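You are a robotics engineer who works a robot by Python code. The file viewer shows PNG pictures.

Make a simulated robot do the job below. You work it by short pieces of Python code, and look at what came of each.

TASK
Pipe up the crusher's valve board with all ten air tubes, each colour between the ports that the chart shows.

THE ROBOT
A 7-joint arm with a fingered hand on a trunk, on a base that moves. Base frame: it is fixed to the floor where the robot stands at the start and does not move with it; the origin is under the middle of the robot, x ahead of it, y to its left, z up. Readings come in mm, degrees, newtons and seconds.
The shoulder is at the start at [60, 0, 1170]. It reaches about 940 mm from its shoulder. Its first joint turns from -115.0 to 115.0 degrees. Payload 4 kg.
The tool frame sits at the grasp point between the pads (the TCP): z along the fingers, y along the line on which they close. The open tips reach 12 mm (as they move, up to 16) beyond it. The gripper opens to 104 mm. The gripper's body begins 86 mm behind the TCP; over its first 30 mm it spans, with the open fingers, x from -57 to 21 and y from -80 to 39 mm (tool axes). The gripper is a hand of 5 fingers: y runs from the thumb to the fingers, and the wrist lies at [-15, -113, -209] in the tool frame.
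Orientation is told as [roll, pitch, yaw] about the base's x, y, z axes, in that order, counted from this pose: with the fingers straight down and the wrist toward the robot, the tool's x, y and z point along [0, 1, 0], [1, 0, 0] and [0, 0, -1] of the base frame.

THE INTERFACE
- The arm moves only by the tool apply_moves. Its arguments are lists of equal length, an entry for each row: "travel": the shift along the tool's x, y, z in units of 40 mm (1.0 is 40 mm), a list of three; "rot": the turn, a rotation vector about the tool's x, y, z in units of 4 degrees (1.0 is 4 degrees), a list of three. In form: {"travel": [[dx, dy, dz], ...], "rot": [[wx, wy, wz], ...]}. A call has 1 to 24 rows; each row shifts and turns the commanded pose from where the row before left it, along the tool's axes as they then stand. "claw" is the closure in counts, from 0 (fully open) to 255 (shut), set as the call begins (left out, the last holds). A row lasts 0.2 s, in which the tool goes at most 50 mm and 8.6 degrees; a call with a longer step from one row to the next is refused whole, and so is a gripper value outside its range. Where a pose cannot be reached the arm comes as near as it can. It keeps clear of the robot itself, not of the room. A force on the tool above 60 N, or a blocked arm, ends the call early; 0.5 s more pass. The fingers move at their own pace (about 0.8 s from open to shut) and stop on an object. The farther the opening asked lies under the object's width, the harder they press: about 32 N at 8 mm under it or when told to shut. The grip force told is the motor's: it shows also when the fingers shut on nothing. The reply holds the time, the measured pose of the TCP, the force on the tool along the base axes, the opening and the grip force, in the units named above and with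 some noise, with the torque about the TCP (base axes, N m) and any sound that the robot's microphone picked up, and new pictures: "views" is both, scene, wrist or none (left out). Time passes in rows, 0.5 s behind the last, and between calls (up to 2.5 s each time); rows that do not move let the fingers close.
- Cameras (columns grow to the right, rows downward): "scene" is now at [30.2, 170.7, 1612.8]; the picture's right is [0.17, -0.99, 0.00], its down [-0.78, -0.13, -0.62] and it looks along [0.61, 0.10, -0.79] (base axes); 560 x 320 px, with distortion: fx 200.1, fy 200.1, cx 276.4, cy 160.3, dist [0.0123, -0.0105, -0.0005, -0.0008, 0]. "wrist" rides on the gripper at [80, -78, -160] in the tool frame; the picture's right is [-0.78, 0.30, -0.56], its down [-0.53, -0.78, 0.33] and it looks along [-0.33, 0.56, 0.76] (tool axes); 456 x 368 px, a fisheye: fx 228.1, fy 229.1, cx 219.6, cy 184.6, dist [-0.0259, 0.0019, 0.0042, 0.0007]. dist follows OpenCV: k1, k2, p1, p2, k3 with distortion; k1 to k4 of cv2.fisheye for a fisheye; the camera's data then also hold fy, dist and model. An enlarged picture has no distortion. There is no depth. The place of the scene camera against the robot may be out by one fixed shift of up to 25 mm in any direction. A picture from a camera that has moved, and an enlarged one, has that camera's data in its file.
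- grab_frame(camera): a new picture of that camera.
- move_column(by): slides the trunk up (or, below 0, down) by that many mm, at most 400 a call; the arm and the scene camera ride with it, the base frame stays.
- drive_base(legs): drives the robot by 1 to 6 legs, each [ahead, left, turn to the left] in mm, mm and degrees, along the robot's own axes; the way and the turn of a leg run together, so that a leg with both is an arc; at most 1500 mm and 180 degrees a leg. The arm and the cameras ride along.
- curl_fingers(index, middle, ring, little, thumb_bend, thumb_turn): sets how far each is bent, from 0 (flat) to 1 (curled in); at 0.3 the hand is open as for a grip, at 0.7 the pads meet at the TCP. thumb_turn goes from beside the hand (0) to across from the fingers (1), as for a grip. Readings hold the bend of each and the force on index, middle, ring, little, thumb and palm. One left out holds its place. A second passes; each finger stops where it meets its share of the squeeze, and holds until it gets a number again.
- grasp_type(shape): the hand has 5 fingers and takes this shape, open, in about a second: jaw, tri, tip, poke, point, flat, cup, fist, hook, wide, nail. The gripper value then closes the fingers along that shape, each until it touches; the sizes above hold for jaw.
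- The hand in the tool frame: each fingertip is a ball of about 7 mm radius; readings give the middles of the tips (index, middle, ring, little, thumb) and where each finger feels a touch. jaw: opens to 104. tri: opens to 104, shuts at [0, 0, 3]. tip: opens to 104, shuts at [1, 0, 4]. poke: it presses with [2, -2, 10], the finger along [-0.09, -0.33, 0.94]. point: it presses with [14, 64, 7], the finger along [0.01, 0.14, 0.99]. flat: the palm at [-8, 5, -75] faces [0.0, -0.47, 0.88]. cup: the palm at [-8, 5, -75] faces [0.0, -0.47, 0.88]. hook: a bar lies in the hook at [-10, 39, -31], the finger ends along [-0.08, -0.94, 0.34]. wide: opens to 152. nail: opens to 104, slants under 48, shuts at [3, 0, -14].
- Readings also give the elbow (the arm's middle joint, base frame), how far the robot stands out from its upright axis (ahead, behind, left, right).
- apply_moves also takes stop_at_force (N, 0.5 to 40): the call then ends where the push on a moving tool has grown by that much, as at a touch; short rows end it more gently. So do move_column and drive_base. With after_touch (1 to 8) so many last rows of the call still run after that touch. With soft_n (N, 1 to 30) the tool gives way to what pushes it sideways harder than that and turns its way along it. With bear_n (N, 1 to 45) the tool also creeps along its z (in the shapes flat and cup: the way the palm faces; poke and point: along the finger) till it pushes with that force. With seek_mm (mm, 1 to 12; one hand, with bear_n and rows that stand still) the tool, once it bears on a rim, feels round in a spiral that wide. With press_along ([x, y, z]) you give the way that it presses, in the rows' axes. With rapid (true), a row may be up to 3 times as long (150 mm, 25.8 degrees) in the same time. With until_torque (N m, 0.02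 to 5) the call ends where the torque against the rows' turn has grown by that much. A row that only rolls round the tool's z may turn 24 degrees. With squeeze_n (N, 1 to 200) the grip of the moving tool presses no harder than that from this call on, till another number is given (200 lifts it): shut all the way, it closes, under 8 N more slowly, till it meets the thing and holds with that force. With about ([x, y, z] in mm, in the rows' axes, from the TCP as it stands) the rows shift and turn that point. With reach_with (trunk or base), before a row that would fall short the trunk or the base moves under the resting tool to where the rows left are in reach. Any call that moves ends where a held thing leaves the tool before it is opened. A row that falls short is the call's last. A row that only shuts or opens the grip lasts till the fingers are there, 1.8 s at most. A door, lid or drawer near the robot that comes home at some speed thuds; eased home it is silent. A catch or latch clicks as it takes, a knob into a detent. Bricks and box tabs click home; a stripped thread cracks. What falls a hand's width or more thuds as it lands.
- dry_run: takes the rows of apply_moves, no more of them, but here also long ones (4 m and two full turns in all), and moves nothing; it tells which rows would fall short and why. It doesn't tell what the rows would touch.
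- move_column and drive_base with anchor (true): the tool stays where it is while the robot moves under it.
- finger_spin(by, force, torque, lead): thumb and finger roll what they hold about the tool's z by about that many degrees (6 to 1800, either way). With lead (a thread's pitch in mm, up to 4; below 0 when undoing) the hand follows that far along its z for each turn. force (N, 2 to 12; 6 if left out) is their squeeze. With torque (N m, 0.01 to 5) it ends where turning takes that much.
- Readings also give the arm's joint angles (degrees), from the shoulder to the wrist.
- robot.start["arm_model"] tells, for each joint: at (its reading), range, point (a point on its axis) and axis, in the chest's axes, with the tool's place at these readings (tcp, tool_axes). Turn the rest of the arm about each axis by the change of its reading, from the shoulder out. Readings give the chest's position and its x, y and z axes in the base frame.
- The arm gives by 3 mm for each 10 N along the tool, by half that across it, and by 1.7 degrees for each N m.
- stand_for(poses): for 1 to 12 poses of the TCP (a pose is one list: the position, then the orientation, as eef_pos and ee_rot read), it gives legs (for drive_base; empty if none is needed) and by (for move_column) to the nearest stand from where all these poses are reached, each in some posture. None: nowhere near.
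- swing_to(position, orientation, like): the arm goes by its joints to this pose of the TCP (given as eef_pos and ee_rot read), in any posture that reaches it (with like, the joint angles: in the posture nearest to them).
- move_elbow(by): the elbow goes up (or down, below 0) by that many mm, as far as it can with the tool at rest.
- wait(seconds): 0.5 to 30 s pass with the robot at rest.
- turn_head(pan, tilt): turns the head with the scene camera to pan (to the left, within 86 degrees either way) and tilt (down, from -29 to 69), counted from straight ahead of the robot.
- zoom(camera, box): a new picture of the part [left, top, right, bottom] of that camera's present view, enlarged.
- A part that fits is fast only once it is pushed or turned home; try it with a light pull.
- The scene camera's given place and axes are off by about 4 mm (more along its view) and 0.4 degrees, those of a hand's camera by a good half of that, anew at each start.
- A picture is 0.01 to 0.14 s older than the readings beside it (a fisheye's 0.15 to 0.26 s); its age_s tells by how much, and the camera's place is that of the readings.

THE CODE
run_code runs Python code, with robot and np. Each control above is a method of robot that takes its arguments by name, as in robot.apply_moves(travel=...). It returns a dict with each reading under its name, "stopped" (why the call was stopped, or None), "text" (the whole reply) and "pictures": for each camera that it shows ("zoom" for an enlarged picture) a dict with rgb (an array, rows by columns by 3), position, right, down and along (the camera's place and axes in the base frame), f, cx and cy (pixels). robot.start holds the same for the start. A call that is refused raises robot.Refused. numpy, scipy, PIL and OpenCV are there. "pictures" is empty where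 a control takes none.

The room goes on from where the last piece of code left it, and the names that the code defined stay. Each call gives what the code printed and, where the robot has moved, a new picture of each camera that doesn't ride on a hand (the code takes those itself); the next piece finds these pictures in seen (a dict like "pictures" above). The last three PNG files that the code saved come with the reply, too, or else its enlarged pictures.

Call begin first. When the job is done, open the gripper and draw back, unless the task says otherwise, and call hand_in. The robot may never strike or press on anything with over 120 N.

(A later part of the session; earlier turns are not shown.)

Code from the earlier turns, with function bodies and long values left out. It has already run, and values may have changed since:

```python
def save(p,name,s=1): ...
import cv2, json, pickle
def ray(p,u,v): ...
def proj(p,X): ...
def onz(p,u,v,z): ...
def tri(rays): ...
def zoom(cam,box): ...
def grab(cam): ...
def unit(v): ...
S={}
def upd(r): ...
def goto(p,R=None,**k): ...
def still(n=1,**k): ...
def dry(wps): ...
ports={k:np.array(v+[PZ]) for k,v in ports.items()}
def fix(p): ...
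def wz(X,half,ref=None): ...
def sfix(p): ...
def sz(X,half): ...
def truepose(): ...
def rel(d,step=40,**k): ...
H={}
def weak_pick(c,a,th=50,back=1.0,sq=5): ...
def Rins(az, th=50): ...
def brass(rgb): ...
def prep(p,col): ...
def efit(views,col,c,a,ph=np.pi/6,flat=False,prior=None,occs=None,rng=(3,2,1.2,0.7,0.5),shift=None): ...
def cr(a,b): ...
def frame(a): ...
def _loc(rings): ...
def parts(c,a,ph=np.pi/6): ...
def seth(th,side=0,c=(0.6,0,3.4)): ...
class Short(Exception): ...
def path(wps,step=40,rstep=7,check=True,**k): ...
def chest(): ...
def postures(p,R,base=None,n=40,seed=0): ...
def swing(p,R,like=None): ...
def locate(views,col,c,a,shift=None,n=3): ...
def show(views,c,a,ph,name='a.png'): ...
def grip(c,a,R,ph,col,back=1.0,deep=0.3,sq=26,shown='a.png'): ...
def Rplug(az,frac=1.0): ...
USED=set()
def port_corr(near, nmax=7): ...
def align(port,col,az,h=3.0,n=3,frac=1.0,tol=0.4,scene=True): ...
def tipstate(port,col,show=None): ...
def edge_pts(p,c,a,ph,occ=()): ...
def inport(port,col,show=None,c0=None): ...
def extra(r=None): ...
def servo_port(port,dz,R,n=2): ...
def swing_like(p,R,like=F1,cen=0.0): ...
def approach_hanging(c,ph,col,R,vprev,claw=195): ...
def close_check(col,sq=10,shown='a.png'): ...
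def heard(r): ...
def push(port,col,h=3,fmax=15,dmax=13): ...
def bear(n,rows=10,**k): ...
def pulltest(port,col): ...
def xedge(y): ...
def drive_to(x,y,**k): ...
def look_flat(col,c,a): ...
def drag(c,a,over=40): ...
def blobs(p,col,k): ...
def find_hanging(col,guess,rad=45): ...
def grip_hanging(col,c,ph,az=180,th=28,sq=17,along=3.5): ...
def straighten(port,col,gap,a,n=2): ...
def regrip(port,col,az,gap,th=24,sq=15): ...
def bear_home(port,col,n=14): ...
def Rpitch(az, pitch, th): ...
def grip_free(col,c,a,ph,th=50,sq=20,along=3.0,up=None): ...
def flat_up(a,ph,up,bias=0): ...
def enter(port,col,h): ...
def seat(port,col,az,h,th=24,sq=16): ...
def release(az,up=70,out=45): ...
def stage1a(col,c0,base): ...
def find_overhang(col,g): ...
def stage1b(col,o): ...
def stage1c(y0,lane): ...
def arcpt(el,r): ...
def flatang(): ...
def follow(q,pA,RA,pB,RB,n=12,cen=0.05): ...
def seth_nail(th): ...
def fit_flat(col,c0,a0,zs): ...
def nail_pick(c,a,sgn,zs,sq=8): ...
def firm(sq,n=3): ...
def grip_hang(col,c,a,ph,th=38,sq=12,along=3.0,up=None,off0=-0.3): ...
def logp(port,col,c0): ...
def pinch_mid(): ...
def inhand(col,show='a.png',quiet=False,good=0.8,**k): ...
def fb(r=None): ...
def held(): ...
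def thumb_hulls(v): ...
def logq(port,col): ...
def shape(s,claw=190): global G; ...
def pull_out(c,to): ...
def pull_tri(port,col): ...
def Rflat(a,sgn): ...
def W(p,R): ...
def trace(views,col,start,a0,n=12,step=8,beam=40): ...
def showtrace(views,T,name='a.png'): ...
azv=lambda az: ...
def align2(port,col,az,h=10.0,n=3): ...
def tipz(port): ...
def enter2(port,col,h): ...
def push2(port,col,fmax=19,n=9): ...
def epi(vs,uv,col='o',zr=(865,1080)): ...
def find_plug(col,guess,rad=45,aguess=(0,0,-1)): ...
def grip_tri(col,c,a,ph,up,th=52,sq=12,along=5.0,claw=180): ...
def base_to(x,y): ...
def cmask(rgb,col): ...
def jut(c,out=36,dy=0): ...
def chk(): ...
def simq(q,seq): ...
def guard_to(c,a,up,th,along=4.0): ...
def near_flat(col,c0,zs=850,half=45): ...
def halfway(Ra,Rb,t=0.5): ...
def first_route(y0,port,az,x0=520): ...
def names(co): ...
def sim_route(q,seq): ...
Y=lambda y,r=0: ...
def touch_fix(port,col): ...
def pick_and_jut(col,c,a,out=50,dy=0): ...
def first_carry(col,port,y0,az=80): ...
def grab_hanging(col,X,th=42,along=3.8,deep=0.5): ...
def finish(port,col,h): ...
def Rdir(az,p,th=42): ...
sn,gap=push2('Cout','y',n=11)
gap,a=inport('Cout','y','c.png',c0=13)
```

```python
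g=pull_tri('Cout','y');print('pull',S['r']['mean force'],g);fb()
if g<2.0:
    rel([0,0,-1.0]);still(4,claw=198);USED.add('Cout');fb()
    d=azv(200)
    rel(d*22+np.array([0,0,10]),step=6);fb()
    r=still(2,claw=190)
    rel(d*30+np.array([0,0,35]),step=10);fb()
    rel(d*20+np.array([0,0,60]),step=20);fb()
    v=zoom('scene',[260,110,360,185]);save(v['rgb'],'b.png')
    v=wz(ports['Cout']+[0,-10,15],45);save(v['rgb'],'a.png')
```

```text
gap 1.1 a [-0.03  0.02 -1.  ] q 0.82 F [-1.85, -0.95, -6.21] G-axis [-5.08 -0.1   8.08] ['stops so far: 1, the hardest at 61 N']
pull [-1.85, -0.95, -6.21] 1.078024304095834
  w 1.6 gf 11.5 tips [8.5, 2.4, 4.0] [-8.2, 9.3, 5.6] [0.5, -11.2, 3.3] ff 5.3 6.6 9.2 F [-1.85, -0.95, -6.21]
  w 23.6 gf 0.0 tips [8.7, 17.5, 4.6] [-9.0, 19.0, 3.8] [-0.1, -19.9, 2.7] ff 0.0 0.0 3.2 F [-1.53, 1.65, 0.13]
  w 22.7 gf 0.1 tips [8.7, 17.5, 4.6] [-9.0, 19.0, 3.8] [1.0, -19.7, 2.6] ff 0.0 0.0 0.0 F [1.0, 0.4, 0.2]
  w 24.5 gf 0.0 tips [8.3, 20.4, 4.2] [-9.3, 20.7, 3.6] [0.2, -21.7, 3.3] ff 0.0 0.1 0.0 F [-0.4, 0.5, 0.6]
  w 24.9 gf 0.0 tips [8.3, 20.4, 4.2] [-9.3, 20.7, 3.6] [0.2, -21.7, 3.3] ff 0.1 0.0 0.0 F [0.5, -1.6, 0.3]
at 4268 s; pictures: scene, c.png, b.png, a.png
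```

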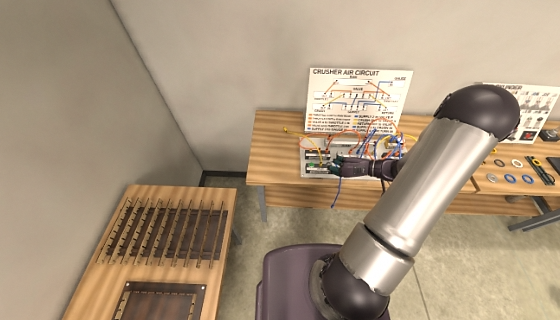

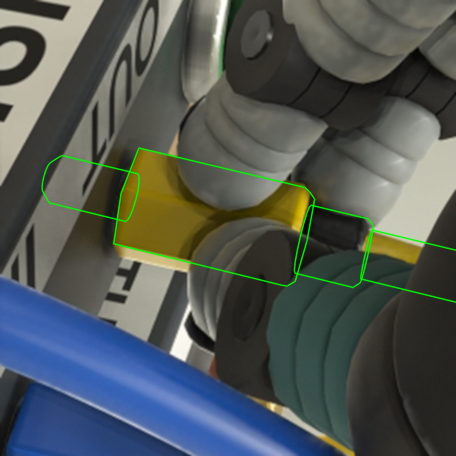

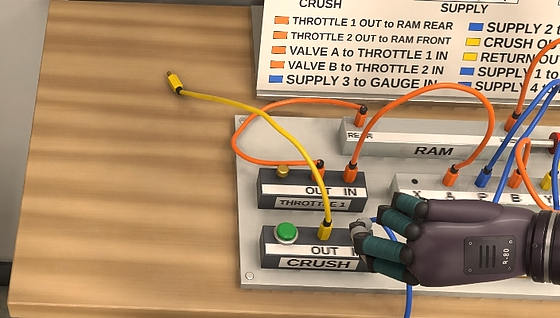

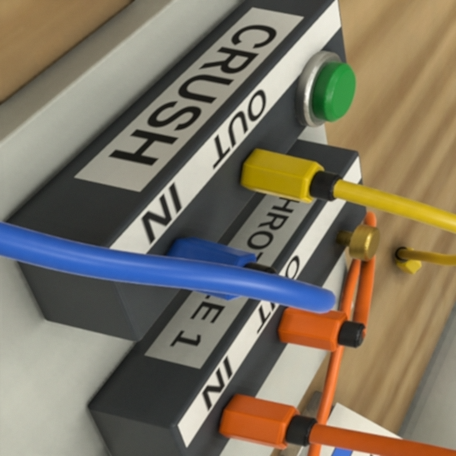

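```python
s_=sfix(zoom('scene',[272,115,312,145]));save(s_['rgb'],'a.png')
bl=blobs(s_,'y',15)
for b in bl: print(b,onz(s_,*b[0],856))
cp,CA=chest();print(cp,S['r']['joint angles'],S['p'])
c0=np.array([848,638,856.])
for yw in (-68,-55):
    for q,m,el in postures(c0+[0,0,10],Y(yw,0)): print(yw,q.round(),round(m),el.round())
```

```text
(array([206.92, 150.54]), np.int32(237)) [863.73 637.56 856.  ]
[  40.4  547.6 1245.2] [38.1, 51.3, -2.9, 105.9, -111.5, -75.4, -40.1] [ 520.   453.4 1020. ]
at 4268 s; pictures: a.png
```

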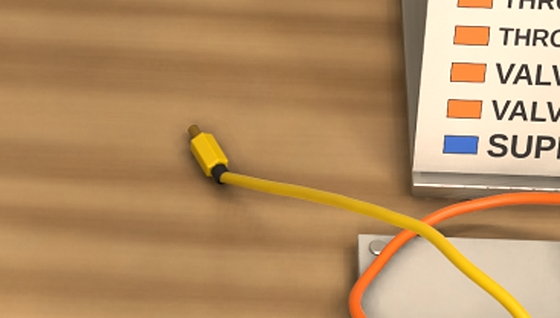

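```python
p1=onz(s_,193,130,856);p2=onz(s_,220,174,856);a0=unit(p1-p2);print(a0,np.degrees(np.arctan2(a0[1],a0[0])))
c0=np.array([863.7,637.6,856.])
for b in ([185,550,1240],[185,550,1120]):
  for yw in (-65,-45,-30):
    for q,m,el in postures(c0+[0,0,10],Y(yw,0),base=b,n=30): print(b,yw,q.round(),round(m),el.round())
```

```text
[0.92 0.39 0.  ] 23.033373679997325
[185, 550, 1240] -65 [-44.  91. -58.  59.  30.  47.  80.] 57 [ 497.  791. 1237.]
[185, 550, 1240] -65 [-38.  83. -41.  59.   5.  44.  92.] 57 [ 520.  761. 1280.]
[185, 550, 1240] -65 [ -49.  105.  -84.   59. -115.  -58. -113.] 49 [ 468.  803. 1151.]
[185, 550, 1240] -65 [  1.  84.  41.  59.  89. -71. -55.] 44 [ 593.  542. 1279.]
[185, 550, 1240] -45 [-37.  78. -35.  69.  -3.  25.  79.] 67 [ 519.  754. 1312.]
[185, 550, 1240] -45 [-29.  74. -21.  69. -33.  28.  98.] 67 [ 539.  711. 1336.]
[185, 550, 1240] -45 [-46.  87. -54.  69.  38.  29.  54.] 66 [ 489.  798. 1259.]
[185, 550, 1240] -45 [  4.  79.  37.  69.  82. -58. -62.] 57 [ 587.  523. 1308.]
[185, 550, 1240] -45 [ -51.   97.  -71.   69. -114.  -38. -139.] 33 [ 464.  818. 1197.]
[185, 550, 1240] -30 [-38.  78. -38.  75.  21.  13.  45.] 73 [ 515.  758. 1315.]
[185, 550, 1240] -30 [-33.  75. -31.  75. -10.  12.  69.] 73 [ 527.  734. 1332.]
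[185, 550, 1240] -30 [-28.  72. -21.  75. -42.  15.  93.] 73 [ 540.  702. 1348.]
[185, 550, 1240] -30 [  5.  75.  31.  75.  78. -45. -67.] 70 [ 582.  520. 1331.]
[185, 550, 1240] -30 [-42.  82. -47.  75.  47.  16.  26.] 70 [ 501.  781. 1291.]
[185, 550, 1240] -30 [ -43.   82.  -47.   75. -132.  -16. -155.] 17 [ 500.  782. 1289.]
[185, 550, 1120] -65 [-38.  68. -38.  65.  -3.  50.  89.] 63 [ 501.  746. 1253.]
[185, 550, 1120] -65 [-46.  77. -59.  65.  25.  52.  74.] 63 [ 481.  794. 1200.]
[185, 550, 1120] -65 [ -51.   92.  -86.   65. -121.  -63. -120.] 43 [ 464.  820. 1106.]
[185, 550, 1120] -65 [  3.  69.  42.  65.  98. -76. -60.] 39 [ 572.  531. 1244.]
[185, 550, 1120] -45 [-35.  61. -31.  76. -14.  32.  78.] 74 [ 496.  725. 1288.]
[185, 550, 1120] -45 [-25.  58. -13.  76. -39.  37.  94.] 74 [ 513.  672. 1307.]
[185, 550, 1120] -45 [-48.  73. -58.  76.  33.  35.  48.] 64 [ 468.  797. 1222.]
[185, 550, 1120] -45 [  7.  65.  42.  76.  91. -63. -70.] 52 [ 560.  507. 1267.]
[185, 550, 1120] -45 [ -53.   85.  -75.   76. -120.  -45. -145.] 27 [ 453.  827. 1153.]
[185, 550, 1120] -30 [-20.  55.  -9.  81. -48.  26.  88.] 71 [ 513.  646. 1323.]
[185, 550, 1120] -30 [-33.  59. -30.  81. -10.  20.  61.] 71 [ 494.  712. 1303.]
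[185, 550, 1120] -30 [-40.  62. -40.  81.  15.  20.  42.] 71 [ 484.  745. 1283.]
[185, 550, 1120] -30 [-46.  68. -53.  81.  43.  24.  23.] 66 [ 471.  782. 1249.]
[185, 550, 1120] -30 [ 10.  62.  40.  81.  87. -52. -78.] 63 [ 549.  492. 1283.]
at 4268 s; pictures: none, as the robot has not moved
```

```python
sc=sfix(grab('scene'))
b0=onz(sc,305.5,133,858);o,d=ray(sc,309,68);print('chart foot',b0,'top',o+d*(b0[1]-o[1])/d[1])
s1=sfix(zoom('scene',[268,112,348,172]))
r=path([([520,470,1090],Y(110,25)),([620,600,1090],Y(118,0))],step=30);still(3);fb()
w=fix(grab('wrist'));v=wz(np.array([720,555,920.]),95,w)
def ymask(im):
    hsv=cv2.cvtColor(im,cv2.COLOR_RGB2HSV);return ((hsv[...,0]>=21)&(hsv[...,0]<=32)&(hsv[...,1]>170)&(hsv[...,2]>110)).astype(np.uint8)
m1=ymask(s1['rgb']);m2=ymask(v['rgb'])
save(np.hstack([v['rgb'],np.dstack([m2*255]*3)]),'a.png');save(np.vstack([s1['rgb'],np.dstack([m1*255]*3)]),'b.png')
```

```text
chart foot [834.12 525.2  858.  ] top [1033.05  525.2  1120.28]
  w 24.9 gf 0.1 tips [8.3, 20.4, 4.2] [-9.3, 20.7, 3.6] [0.2, -21.7, 3.3] ff 0.0 0.1 0.0 F [0.22, 0.09, 0.17]
at 4274 s; pictures: scene, a.png, b.png
```

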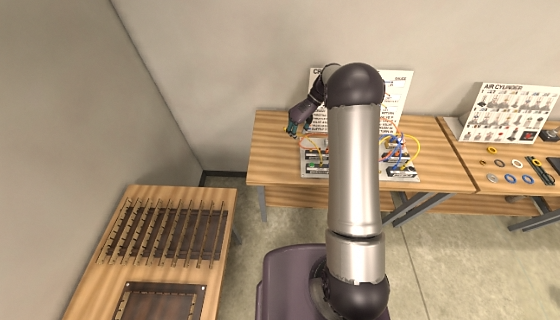

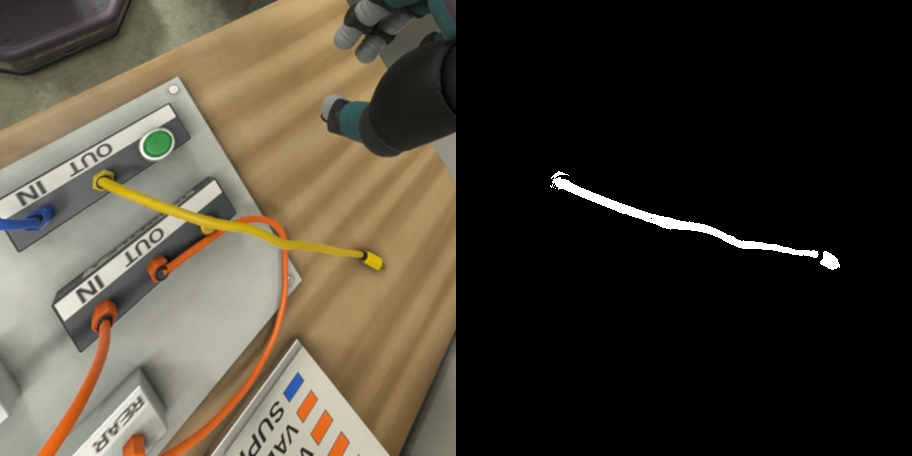

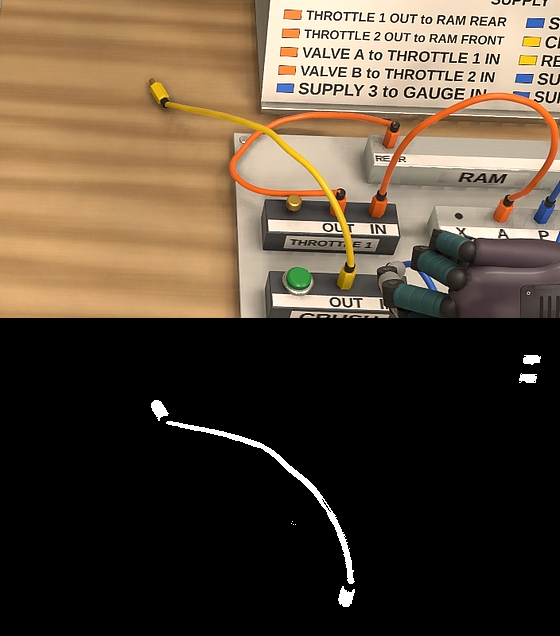

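```python
from scipy.ndimage import distance_transform_edt as edt
dt1=edt(m1);dt2=edt(m2);pts=[]
samples=[(u,None) for u in range(175,311,15)]+[(None,vv) for vv in range(190,261,14)]
for u,vv in samples:
    if u is not None:
        ys=np.where(m1[95:200,u])[0]+95;vv=ys.mean()
    else:
        xs_=np.where(m1[vv,305:370])[0]+305;u=xs_.mean()
    zs_=np.arange(850,1030,0.5);X=np.array([onz(s1,u,vv,z) for z in zs_]);uv=proj(v,X).round().astype(int).clip(0,455)
    val=m2[uv[:,1],uv[:,0]]
    if val.sum(): pts.append(X[val>0].mean(0))
pts=np.array(pts);print(pts.round())
print(np.r_[0,np.cumsum(np.linalg.norm(np.diff(pts,axis=0),axis=1))].round())
```

```text
[[831. 622. 869.]
 [810. 609. 886.]
 [791. 596. 903.]
 [771. 584. 921.]
 [751. 572. 937.]
 [734. 561. 950.]
 [718. 550. 958.]
 [696. 540. 969.]
 [677. 529. 974.]
 [662. 517. 974.]
 [641. 505. 970.]
 [630. 499. 965.]
 [619. 493. 959.]
 [611. 489. 950.]
 [604. 485. 939.]
 [597. 482. 928.]]
[  0.  31.  59.  88. 116. 141. 162. 188. 211. 230. 255. 269. 282. 295. 308. 321.]
at 4274 s; pictures: none, as the robot has not moved
```

```python
Pp=np.array([765,580.4,926.])
wS=[([760,590,950],Y(125,0)),([700,660,960],Y(150,0)),([580,685,965],Y(175,0)),([460,620,965],Y(190,0)),([410,530,950],Y(200,0))]
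print(dry([(Pp+[0,0,50],Y(121,0)),(Pp,Y(121,0))]+wS))
print(chest()[0])
```

```text
would fall short: row 4, 5, 6, 7, 8 (row 4: joint 4 at its end (1 is at the shoulder); short by 47.0 mm and 1.0 degrees; another posture of the arm reaches the last pose; with reach_with the robot looks for a place from which the rows are in reach)
fingertips at the last pose, as now bent (base frame): [[396.0, 516.0, 947.0], [389.0, 532.0, 947.0], [410.0, 557.0, 1006.0], [407.0, 568.0, 1013.0], [431.0, 538.0, 948.0]]
[  41.6  549.3 1245.6]
at 4274 s; pictures: scene
```

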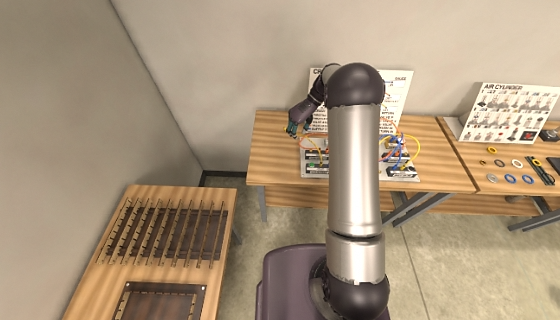

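```python
path([([570,600,1090],Y(118,0))],step=25)
r=drive_to(145,550);print(r['stopped'],chest()[0],S['p'])
print(dry([(Pp+[0,0,50],Y(121,0)),(Pp,Y(121,0))]+wS))
q=np.array(S['r']['joint angles']);b=chest()[0]
sim_route(q,[(S['p'],S['R'],b),(Pp,Y(121,0),b)]+[(p_,R_,b) for p_,R_ in wS]);
```

```text
None [ 146.8  549.1 1244. ] [ 674.3  601.3 1089.4]
every row is in reach
fingertips at the last pose, as now bent (base frame): [[395.0, 515.0, 945.0], [387.0, 531.0, 945.0], [408.0, 556.0, 1004.0], [405.0, 567.0, 1011.0], [430.0, 537.0, 946.0]]
[765. 580. 926.] [ -10.   82.  -41.   47. -112.  -94.   32.] 0.0 [ 548.  610. 1293.]
[760 590 950] [ -14.   81.  -46.   49. -110.  -98.   30.] 0.0 [ 542.  629. 1301.]
[700 660 960] [ -28.   76.  -47.   59. -119.  -99.   12.] 0.0 [ 507.  707. 1327.]
[580 685 965] [ -48.   68.  -50.   86. -129.  -91.  -12.] 0.0 [ 424.  789. 1373.]
[460 620 965] [ -61.   64.  -56.  113. -133.  -78.  -36.] 0.0 [ 358.  823. 1397.]
[410 530 950] [ -61.   72.  -61.  126. -129.  -69.  -62.] 0.0 [ 370.  837. 1354.]
at 4277 s; pictures: scene
```

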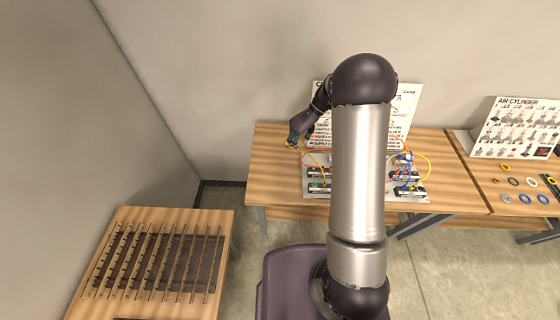

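```python
shape('tip',180)
r=path([(Pp+[-10,-4,70],Y(121,0)),(Pp+[0,0,32],Y(121,0))],step=20);still(3);fb()
w=fix(grab('wrist'));v=wz(Pp,40,w);s_=sz(Pp,16)
def drawpts(v,pts,col=(255,0,0)):
    im=v['rgb'].copy()
    for u in proj(v,np.array(pts)): cv2.circle(im,(int(round(u[0])),int(round(u[1]))),3,col,-1)
    return im
save(drawpts(v,pts),'a.png');save(drawpts(s_,pts),'b.png')
print(truepose()[0],S['p'])
```

```text
w 30.3 gf 0.1 tips [-0.5, 21.6, 4.4]  [0.2, -22.8, 2.9] ff 0.0 0.0 0.0 F [0.23, 0.0, -0.09]
[766.8  580.53 957.72] [766.3 580.9 958. ]
at 4282 s; pictures: scene, a.png, b.png
```

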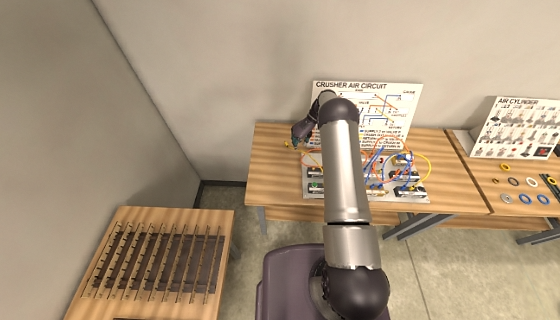

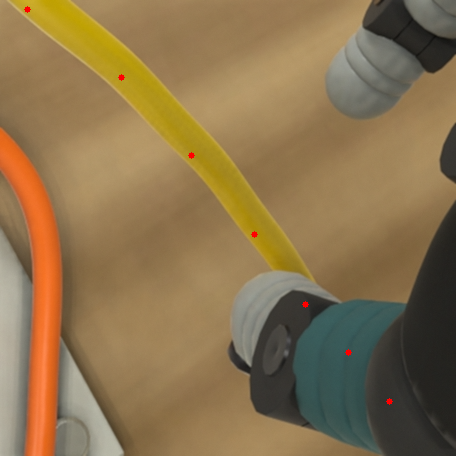

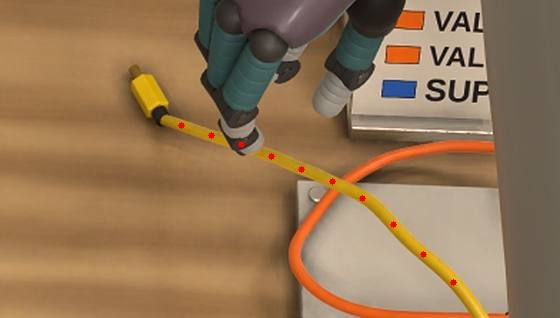

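```python
goto(Pp+[-0.5,0.3,3.0],Y(121,0),step=10);still(2);fb()
still(5,claw=255,squeeze_n=6);fb()
v=wz(Pp,30);save(v['rgb'],'a.png')
print([l for l in S['r']['text'].split('\n') if l.startswith(('touch','bend'))])
```

```text
w 30.3 gf 0.0 tips [-0.5, 21.6, 4.4]  [0.2, -22.8, 2.9] ff 0.1 0.0 0.0 F [-0.04, 0.53, 0.08]
  w 0.0 gf 6.0 tips [0.4, 5.5, 5.3]  [-0.3, -9.8, 4.1] ff 0.0 0.0 0.0 F [-0.02, -0.14, 0.12]
['bend: [0.67, 0.99, 1.0, 1.0, 0.7, 1.0]']
at 4287 s; pictures: scene, a.png
```

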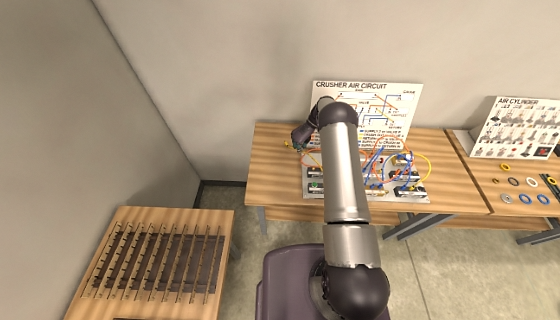

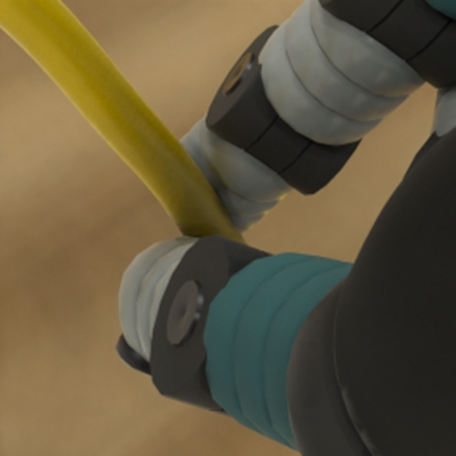

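```python
wS=[([755,595,945],Y(125,0)),([690,660,950],Y(145,0)),([600,685,955],Y(165,0))]
r=path(wS,step=20,rstep=6,stop_at_force=5);fb();print(r['stopped'])
v=sz(np.array([640,640,900.]),60);save(v['rgb'],'a.png');save(grab('wrist')['rgb'],'b.png')
```

```text
w 0.0 gf 6.3 tips [0.4, 5.5, 5.3]  [-0.3, -9.8, 4.1] ff 0.0 0.1 0.0 F [0.5, 0.5, -0.5]
None
at 4296 s; pictures: scene, a.png, b.png
```

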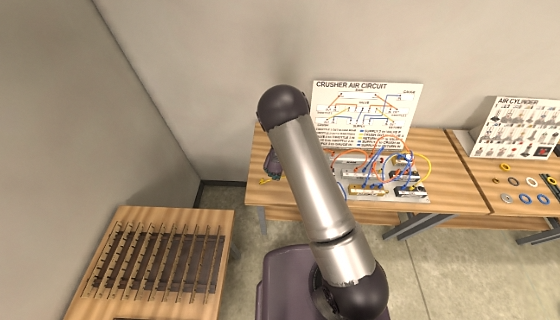

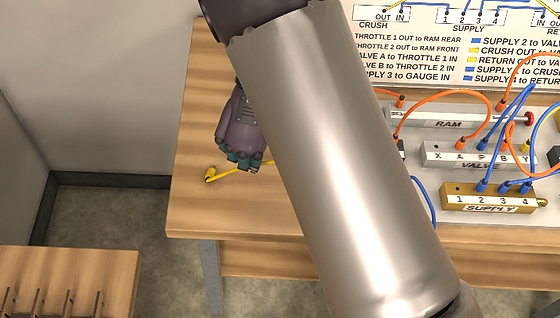

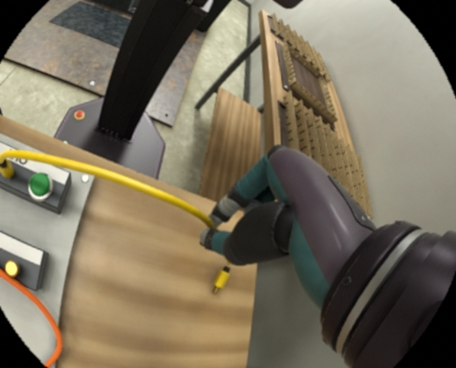

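```python
wS=[([480,640,955],Y(180,0)),([420,550,945],Y(190,0)),([415,510,905],Y(195,0))]
r=path(wS,step=20,rstep=6,stop_at_force=5);fb();print(r['stopped'])
still(3)
save(grab('wrist')['rgb'],'b.png')
```

```text
w 0.0 gf 6.1 tips [0.4, 5.5, 5.3]  [-0.3, -9.8, 4.1] ff 0.1 0.0 0.0 F [0.3, -0.3, -0.3]
None
at 4309 s; pictures: scene, b.png
```

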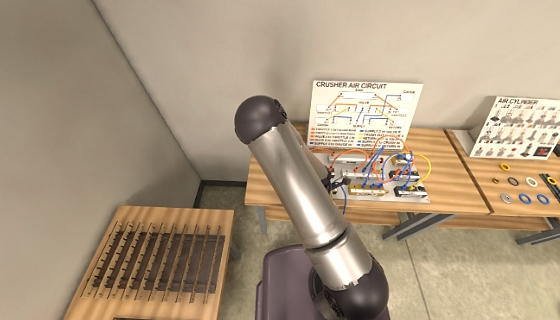

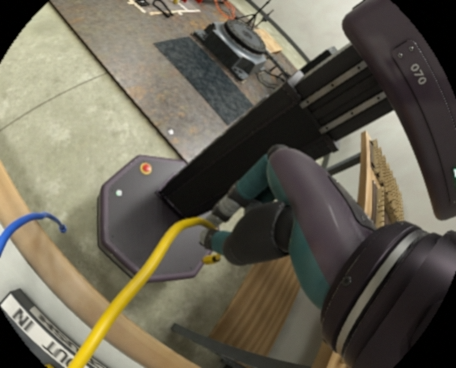

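```python
still(5,claw=150);fb()
r=path([([418,512,960],Y(195,0)),([450,520,1060],Y(180,0))],step=20,rstep=6);fb()
r=drive_to(20,555);print(r['stopped'],chest()[0],S['p'])
w_=[([400,500,1080],Y(135,0)),([400,460,1080],Y(90,20)),([385,450,1010],Rins(180,45))]
print(dry(w_))
r=path(w_,step=30,rstep=7);shape('tri',180);still(3);fb();print(S['r']['joint angles'])
save(grab('wrist')['rgb'],'b.png')
v=zoom('scene',[270,130,400,230]);save(v['rgb'],'a.png')
```

```text
w 41.5 gf 0.2 tips [-0.2, 28.6, 3.7]  [0.4, -28.7, 3.1] ff 0.0 0.1 0.0 F [-0.06, 0.02, -0.24]
  w 41.5 gf 0.0 tips [-0.2, 28.6, 3.7]  [0.4, -28.7, 3.1] ff 0.1 0.1 0.0 F [0.6, 0.4, 0.2]
None [  18.2  554.  1244.7] [ 326.2  525.7 1062.4]
every row is in reach
fingertips at the last pose, as now bent (base frame): [[387.0, 478.0, 1007.0], [358.0, 445.0, 1049.0], [363.0, 442.0, 1066.0], [366.0, 441.0, 1079.0], [387.0, 420.0, 1007.0]]
  w 29.6 gf 0.0 tips [7.8, 21.4, 4.3] [-8.9, 21.9, 4.2] [0.3, -23.3, 3.3] ff 0.1 0.1 0.1 F [0.18, 0.28, 0.09]
[11.7, 52.2, -43.5, 131.6, -88.9, -88.6, -52.8]
at 4326 s; pictures: scene, b.png, a.png
```

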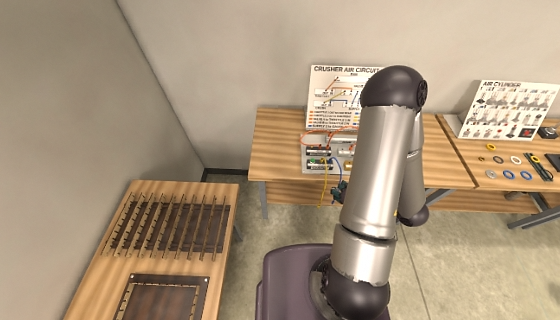

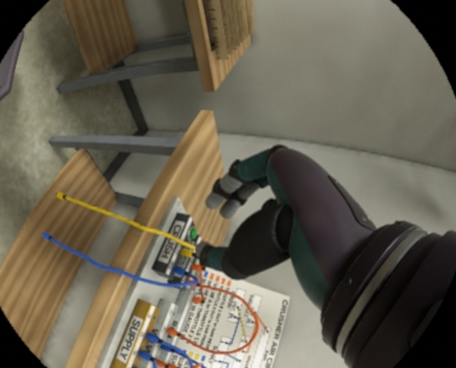

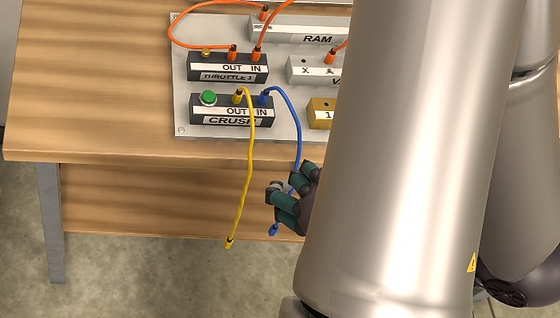

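```python
w=fix(grab('wrist'));s_=sfix(zoom('scene',[270,130,400,230]))
Xy,e=tri([ray(w,61,195),ray(s_,228,243)]);print(Xy,e)
Xb,e=tri([ray(w,47,236),ray(s_,274,229)]);print(Xb,e)
path([([400,430,1090],Rins(180,42))],step=25)
r=swing_like([410,Xy[1]-50,1100],Rins(180,40));print(r['stopped'],r['joint angles'])
path([([385,Xy[1]-50,1000],Rins(180,45))],step=25);print(S['r']['joint angles'],S['r']['elbow'])
q=np.array(S['r']['joint angles']);b=chest()[0]
sim_route(q,[(S['p'],S['R'],b),([400,Xy[1]-15,Xy[2]+60],Rins(180,45),b-[0,0,260]),(Xy,Rins(180,45),b-[0,0,260])]);
```

```text
[460.13 466.13 663.88] [0.599058886257585, 0.5990588862576048]
[488.79 382.09 654.52] [1.4565618445523534, 1.4565618445523791]
None [51.6, 23.5, 1.5, 124.1, -119.9, -63.3, -17.9]
[57.2, 42.0, 1.8, 126.5, -110.2, -57.4, -45.4] [202.7, 357.3, 1505.2]
[400. 451. 724.] [ 41.  45.  -8. 129. -97. -62. -53.] 0.0 [ 265.  387. 1229.]
[460. 466. 664.] [ 36.  57.  -3. 119. -87. -58. -55.] 0.0 [ 315.  376. 1172.]
at 4331 s; pictures: scene, 8737_zoom.png
```

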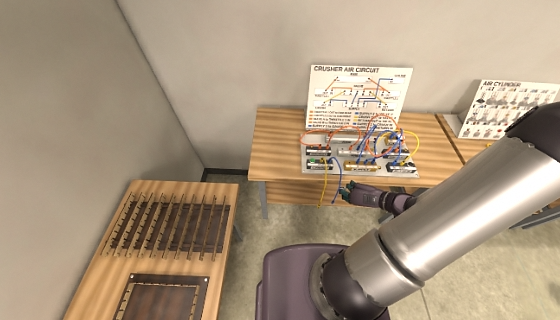

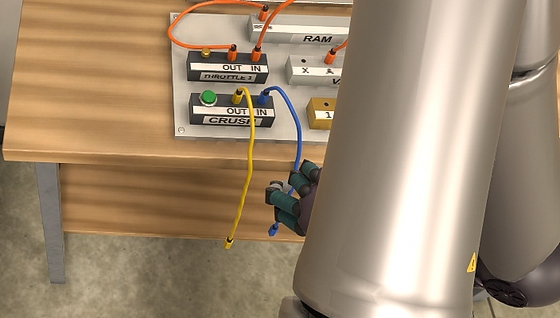

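```python
r=upd(robot.move_column(by=-250.0,stop_at_force=10));print(r['stopped'],S['p'],chest()[0])
path([([395,Xy[1]-15,Xy[2]+60],Rins(180,45))],step=25,claw=180);still(4)
c,a,ph=find_plug('y',Xy,25);print(c,a,xedge(c[1])-c[0],S['r']['joint angles'])
save(grab('wrist')['rgb'],'b.png')
```

```text
None [386.3 415.7 750.7] [ 16.8 552.3 993.3]
plug c [461.75 466.07 662.93] a [-0.02  0.   -1.  ] q [0.94 0.93] shift [-0.   -0.    0.29 -0.11]
[461.75 466.07 662.93] [-0.02  0.   -1.  ] 55.01228386029106 [56.0, 47.3, 6.1, 128.7, -102.4, -51.9, -52.6]
at 4350 s; pictures: scene, c.png, b.png
```

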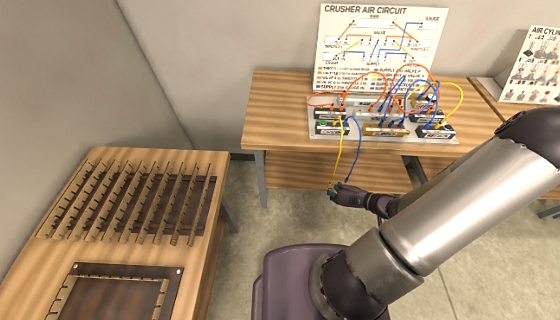

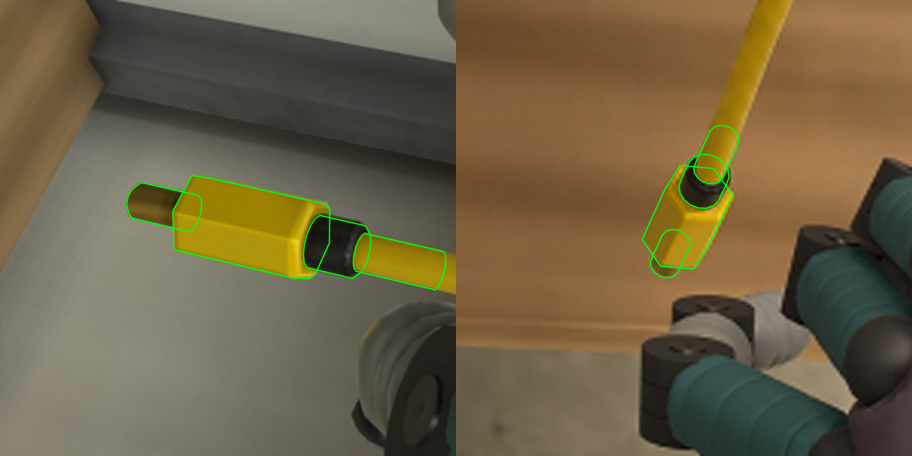

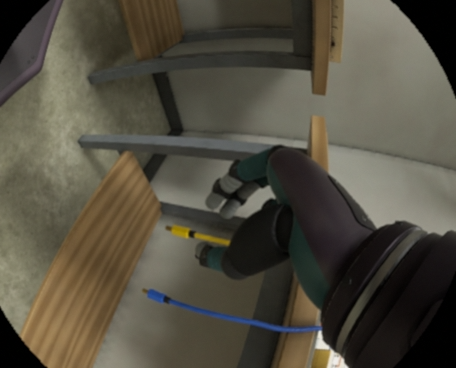

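```python
o=grip_tri('y',c,a,ph,up=[-1,0,0],th=48,along=4.2,deep=1.0)
fb();print(o, H['th'],H['side'],H['along'],H['q'],H['ph'])
print([l for l in S['r']['text'].split('\n') if l.startswith(('touch','bend'))])
```

```text
rpy [-47.1   -0.02  90.  ]
  open: along 3.7 off -2.8 y -2.2 q 0.86 moved [ 0.25 -1.04 -2.73] F [0.27, 0.28, 0.53]
  open: along 3.8 off -1.5 y -0.4 q 0.87 moved [ 0.44 -1.41 -2.3 ] F [0.14, 0.13, -0.73]
  w 1.8 gf 12.3 tips [9.0, 7.3, 4.1] [-7.7, 11.1, 5.4] [0.9, -9.8, 3.2] ff 5.1 8.2 11.4 F [0.03, -0.03, -0.06]
inhand c [2.65 0.22 9.6 ] theta 43.6 side -4.8 along 5.4 off 2.5 world a [ 0.06 -0.08 -0.99] q 0.88
  w 1.8 gf 12.3 tips [9.0, 7.3, 4.1] [-7.7, 11.1, 5.4] [0.9, -9.8, 3.2] ff 5.1 8.2 11.4 F [0.03, -0.03, -0.06]
True 43.63158640257787 -4.804025077998802 5.448142418977299 0.8780815601348877 0.6481932281013829
['bend: [0.69, 0.66, 1.0, 1.0, 0.69, 1.0]', 'touch: [[6.3, 4.3, 6.0], [-6.1, 7.5, 4.5], -, -, [-0.7, -5.1, 4.9]]']
at 4360 s; pictures: scene, b.png, c.png
```

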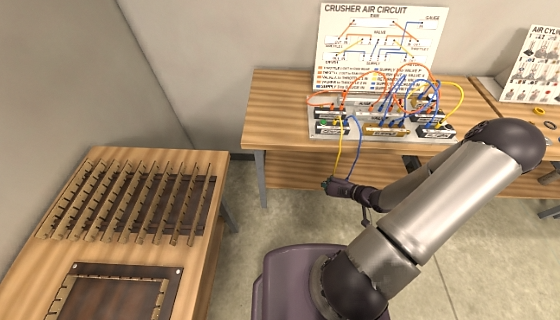

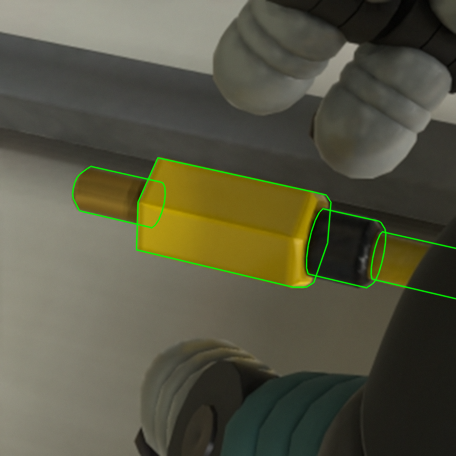

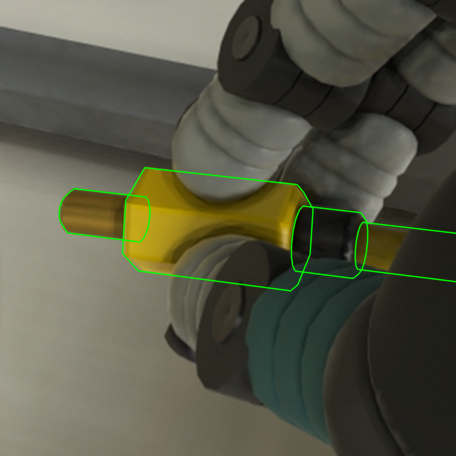

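```python
path([([432,462,700],Rins(180,44))],step=20);fb()
r=upd(robot.move_column(by=240.0));fb();print(r['stopped'],S['p'],chest()[0])
path([([440,440,1000],Rins(180,44))],step=20);fb()
inhand('y','a.png')
v=zoom('scene',[280,120,400,210]);save(v['rgb'],'b.png');save(grab('wrist')['rgb'],'c.png')
print(dry([([520,385,1010],Rins(175,44)),([620,365,985],Rins(170,44)),([670,363,938],Rins(165,44))]))
```

```text
w 1.9 gf 12.6 tips [8.7, 8.0, 3.8] [-7.7, 11.1, 5.4] [0.9, -9.8, 3.2] ff 5.4 8.2 11.5 F [0.6, 0.1, 0.8]
  w 1.9 gf 12.0 tips [8.7, 8.0, 3.8] [-7.7, 11.1, 5.4] [0.9, -9.8, 3.2] ff 5.4 8.3 11.5 F [-0.2, 0.4, 0.2]
None [432.7 462.  939.5] [  17.8  554.5 1232. ]
  w 1.9 gf 12.2 tips [8.7, 8.0, 3.8] [-7.7, 11.1, 5.4] [0.9, -9.8, 3.2] ff 5.3 8.1 11.4 F [0.0, -0.3, -0.2]
inhand c [2.64 0.24 9.6 ] theta 42.8 side -5.1 along 5.6 off 2.4 world a [ 0.02 -0.1  -1.  ] q 0.82
every row is in reach
fingertips at the last pose, as now bent (base frame): [[667.0, 372.0, 930.0], [680.0, 372.0, 940.0], [640.0, 366.0, 1002.0], [644.0, 363.0, 1015.0], [667.0, 353.0, 935.0]]
at 4366 s; pictures: scene, a.png, b.png, c.png
```

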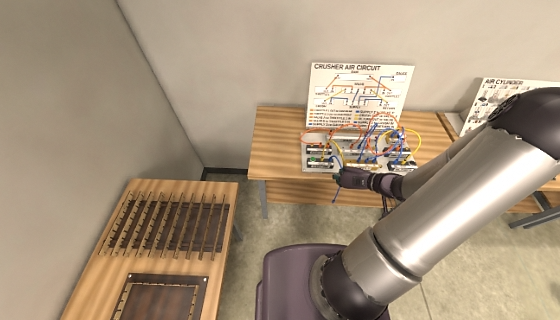

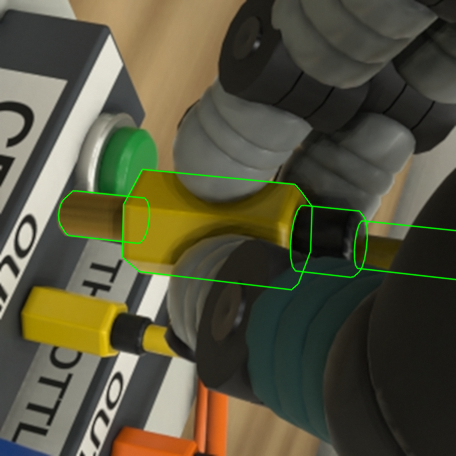

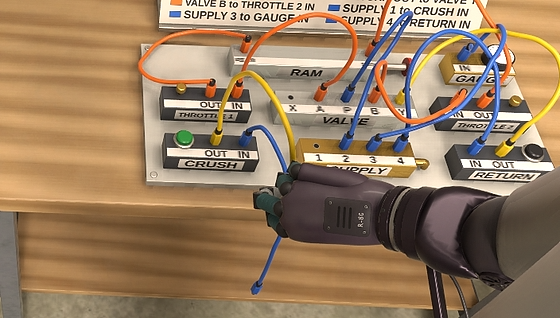

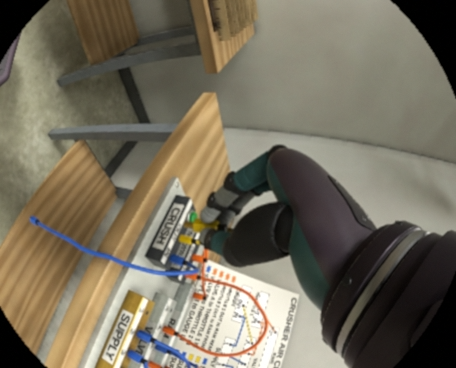

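```python
r=path([([520,385,1010],Rins(175,43)),([610,365,990],Rins(170,43))],step=18);fb()
v=zoom('scene',[280,110,400,200]);save(v['rgb'],'b.png');save(grab('wrist')['rgb'],'c.png');inhand('y','a.png');
```

```text
w 1.8 gf 11.8 tips [8.7, 8.0, 3.8] [-7.7, 11.1, 5.4] [0.9, -9.8, 3.2] ff 5.2 8.1 11.3 F [0.5, 0.3, -0.7]
inhand c [ 2.43  0.45 10.31] theta 43.7 side -5.6 along 5.9 off 3.1 world a [-0.02 -0.1  -1.  ] q 0.83
at 4369 s; pictures: scene, b.png, c.png, a.png
```

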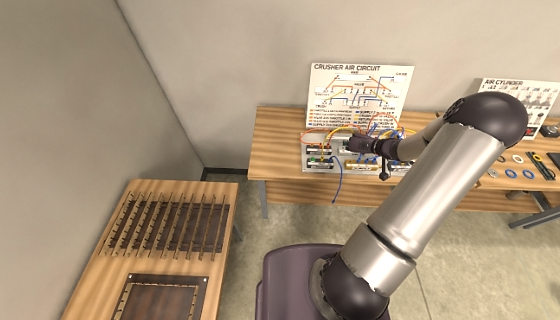

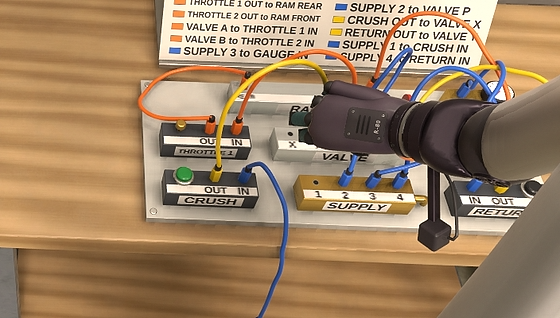

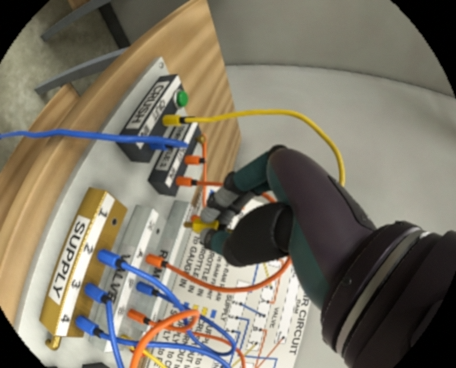

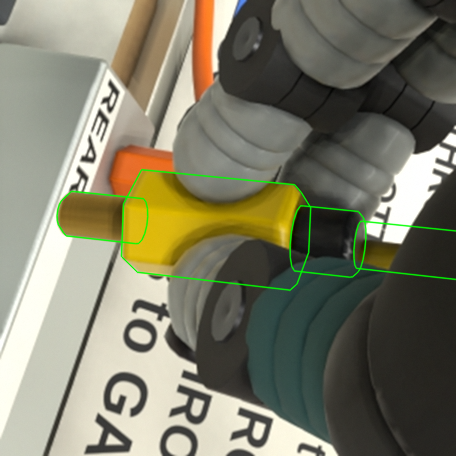

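```python
r=path([([655,364,965],Rins(163,43)),([668,364,940],Rins(160,43))],step=12);fb()
h=align2('X','y',160,n=2)
v=zoom('scene',[280,110,400,200]);save(v['rgb'],'b.png')
```

```text
w 1.8 gf 12.2 tips [8.7, 8.0, 3.8] [-7.7, 11.1, 5.4] [0.9, -9.8, 3.2] ff 5.2 8.1 11.2 F [0.4, -1.0, 0.2]
tip-port [ 0.52 -2.95 17.47] tilt 5.7 th 43.8 side -5.9 along 5.9 q 0.81 1 F None
tip-port [0.61 0.02 8.76] tilt 0.7 th 44.4 side -6.1 along 6.0 q 0.78 2 F [0.03, 0.25, -0.44]
final tip-port [-0.52 -0.06  2.57] 2
at 4375 s; pictures: scene, a.png, b.png
```

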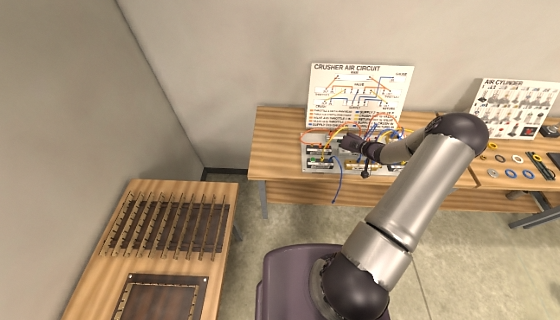

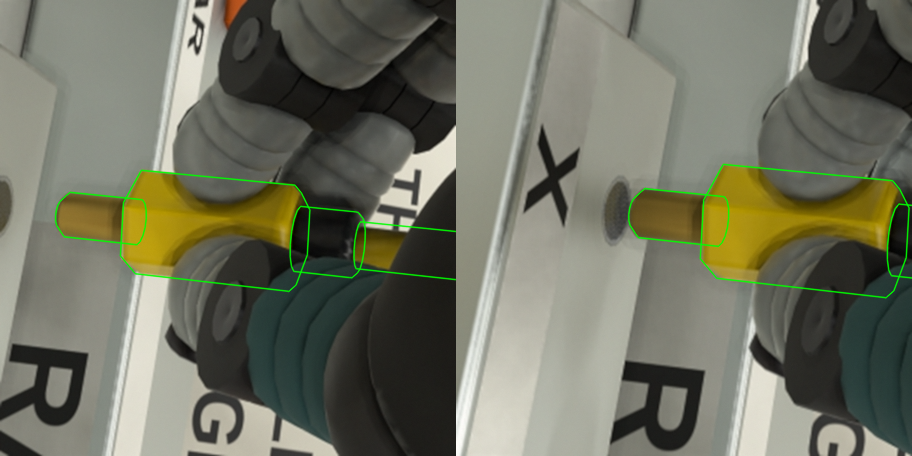

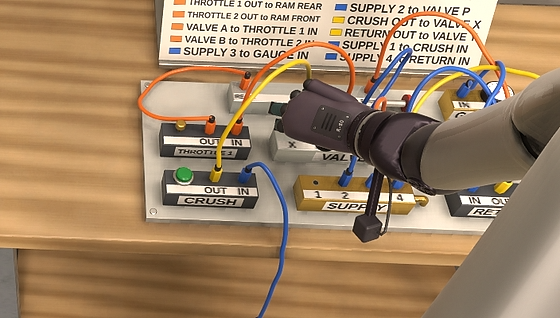

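```python
ok=finish('X','y',h);print(ok)
```

```text
depth 0.7 [-0.05 -0.65  0.47]
  depth 1.0 [-0.42 -0.61  1.2 ]
  depth 3.8 [-0.46 -0.41  2.44]
  depth 5.3 [-0.21 -0.56  4.76]
  gap 5.4 a [-0.12 -0.06 -0.99] q 0.66 F [-0.09, -0.12, 4.28] G-axis [-4.8  -0.47  7.42] ['stops so far: 1, the hardest at 61 N']
  w 1.8 gf 12.0 tips [7.6, 6.7, 4.0] [-7.7, 11.1, 5.4] [-0.2, -10.2, 2.6] ff 5.4 9.5 12.5 F [-0.09, -0.12, 4.28]
  push [-0.72 -0.54  4.78] []
  push [-1.72  0.36  5.98] []
  push [-0.42  0.46  9.38] []
  push [-0.72 -0.84 11.38] []
  push [-0.72 -0.04  9.18] ['heard: snap']
  gap 1.0 a [ 0.01 -0.02 -1.  ] q 0.80 F [-0.61, -0.08, 9.07] G-axis [-3.19  0.69  3.93] ['stops so far: 1, the hardest at 61 N']
  w 1.9 gf 12.8 tips [7.6, 6.7, 4.0] [-8.3, 12.2, 5.5] [-2.4, -10.1, 2.9] ff 5.1 9.7 13.8 F [-0.61, -0.08, 9.07]
  gap 1.1 a [-0.01  0.01 -1.  ] q 0.78 F [-0.75, 0.24, -3.23] G-axis [-2.2   0.91  5.9 ] ['stops so far: 1, the hardest at 61 N']
pull [-0.75, 0.24, -3.23] 1.13837572179159
True
at 4385 s; pictures: scene, b.png, c.png
```

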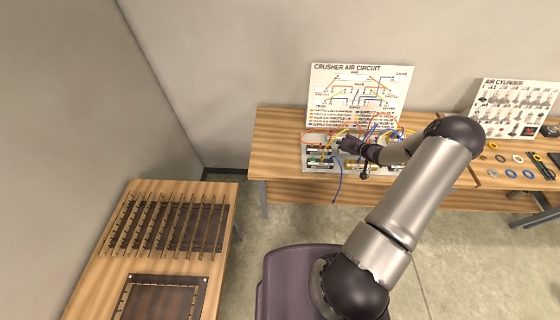

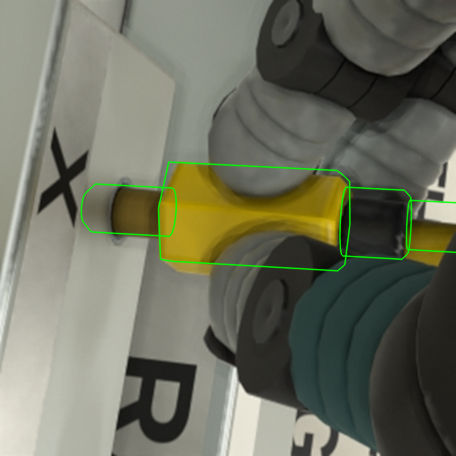

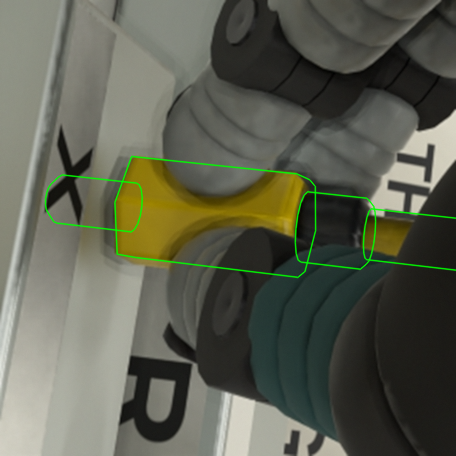

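```python
rel([0,0,-1.2]);still(4,claw=195);USED.add('X');fb()
d=azv(165)
rel(d*22+np.array([0,0,10]),step=6);fb()
r=still(2,claw=188)
rel(d*35+np.array([0,0,30]),step=10);fb()
path([([520,385,1000],Rins(172,44))],step=20);fb()
path([([400,350,1010],Rins(180,45))],step=25,claw=180);still(3);fb()
v=zoom('scene',[280,110,400,215]);save(v['rgb'],'b.png');save(grab('wrist')['rgb'],'c.png');print(S['r']['joint angles'])
```

```text
w 25.7 gf 0.1 tips [7.4, 19.8, 4.2] [-8.8, 20.0, 4.2] [-0.8, -21.3, 2.9] ff 0.0 0.0 0.0 F [-0.17, 0.05, -0.97]
  w 25.7 gf 0.1 tips [7.4, 19.8, 4.2] [-8.8, 20.0, 4.2] [-0.8, -21.3, 2.9] ff 0.0 0.0 0.0 F [-0.7, -0.8, 0.3]
  w 27.0 gf 0.0 tips [8.2, 20.8, 4.3] [-8.5, 20.1, 3.3] [0.1, -21.1, 3.1] ff 0.1 0.0 0.0 F [-0.1, 0.5, 0.3]
  w 27.0 gf 0.1 tips [8.2, 20.8, 4.3] [-8.5, 20.1, 3.3] [0.1, -21.1, 3.1] ff 0.0 0.0 0.0 F [0.6, -0.3, -0.4]
  w 30.7 gf 0.1 tips [7.0, 22.8, 4.2] [-9.0, 22.8, 4.1] [-0.1, -22.8, 3.5] ff 0.0 0.0 0.1 F [-0.13, -0.25, -0.06]
[60.6, 42.3, 0.4, 115.5, -119.3, -64.1, -35.3]
at 4395 s; pictures: scene, b.png, c.png
```

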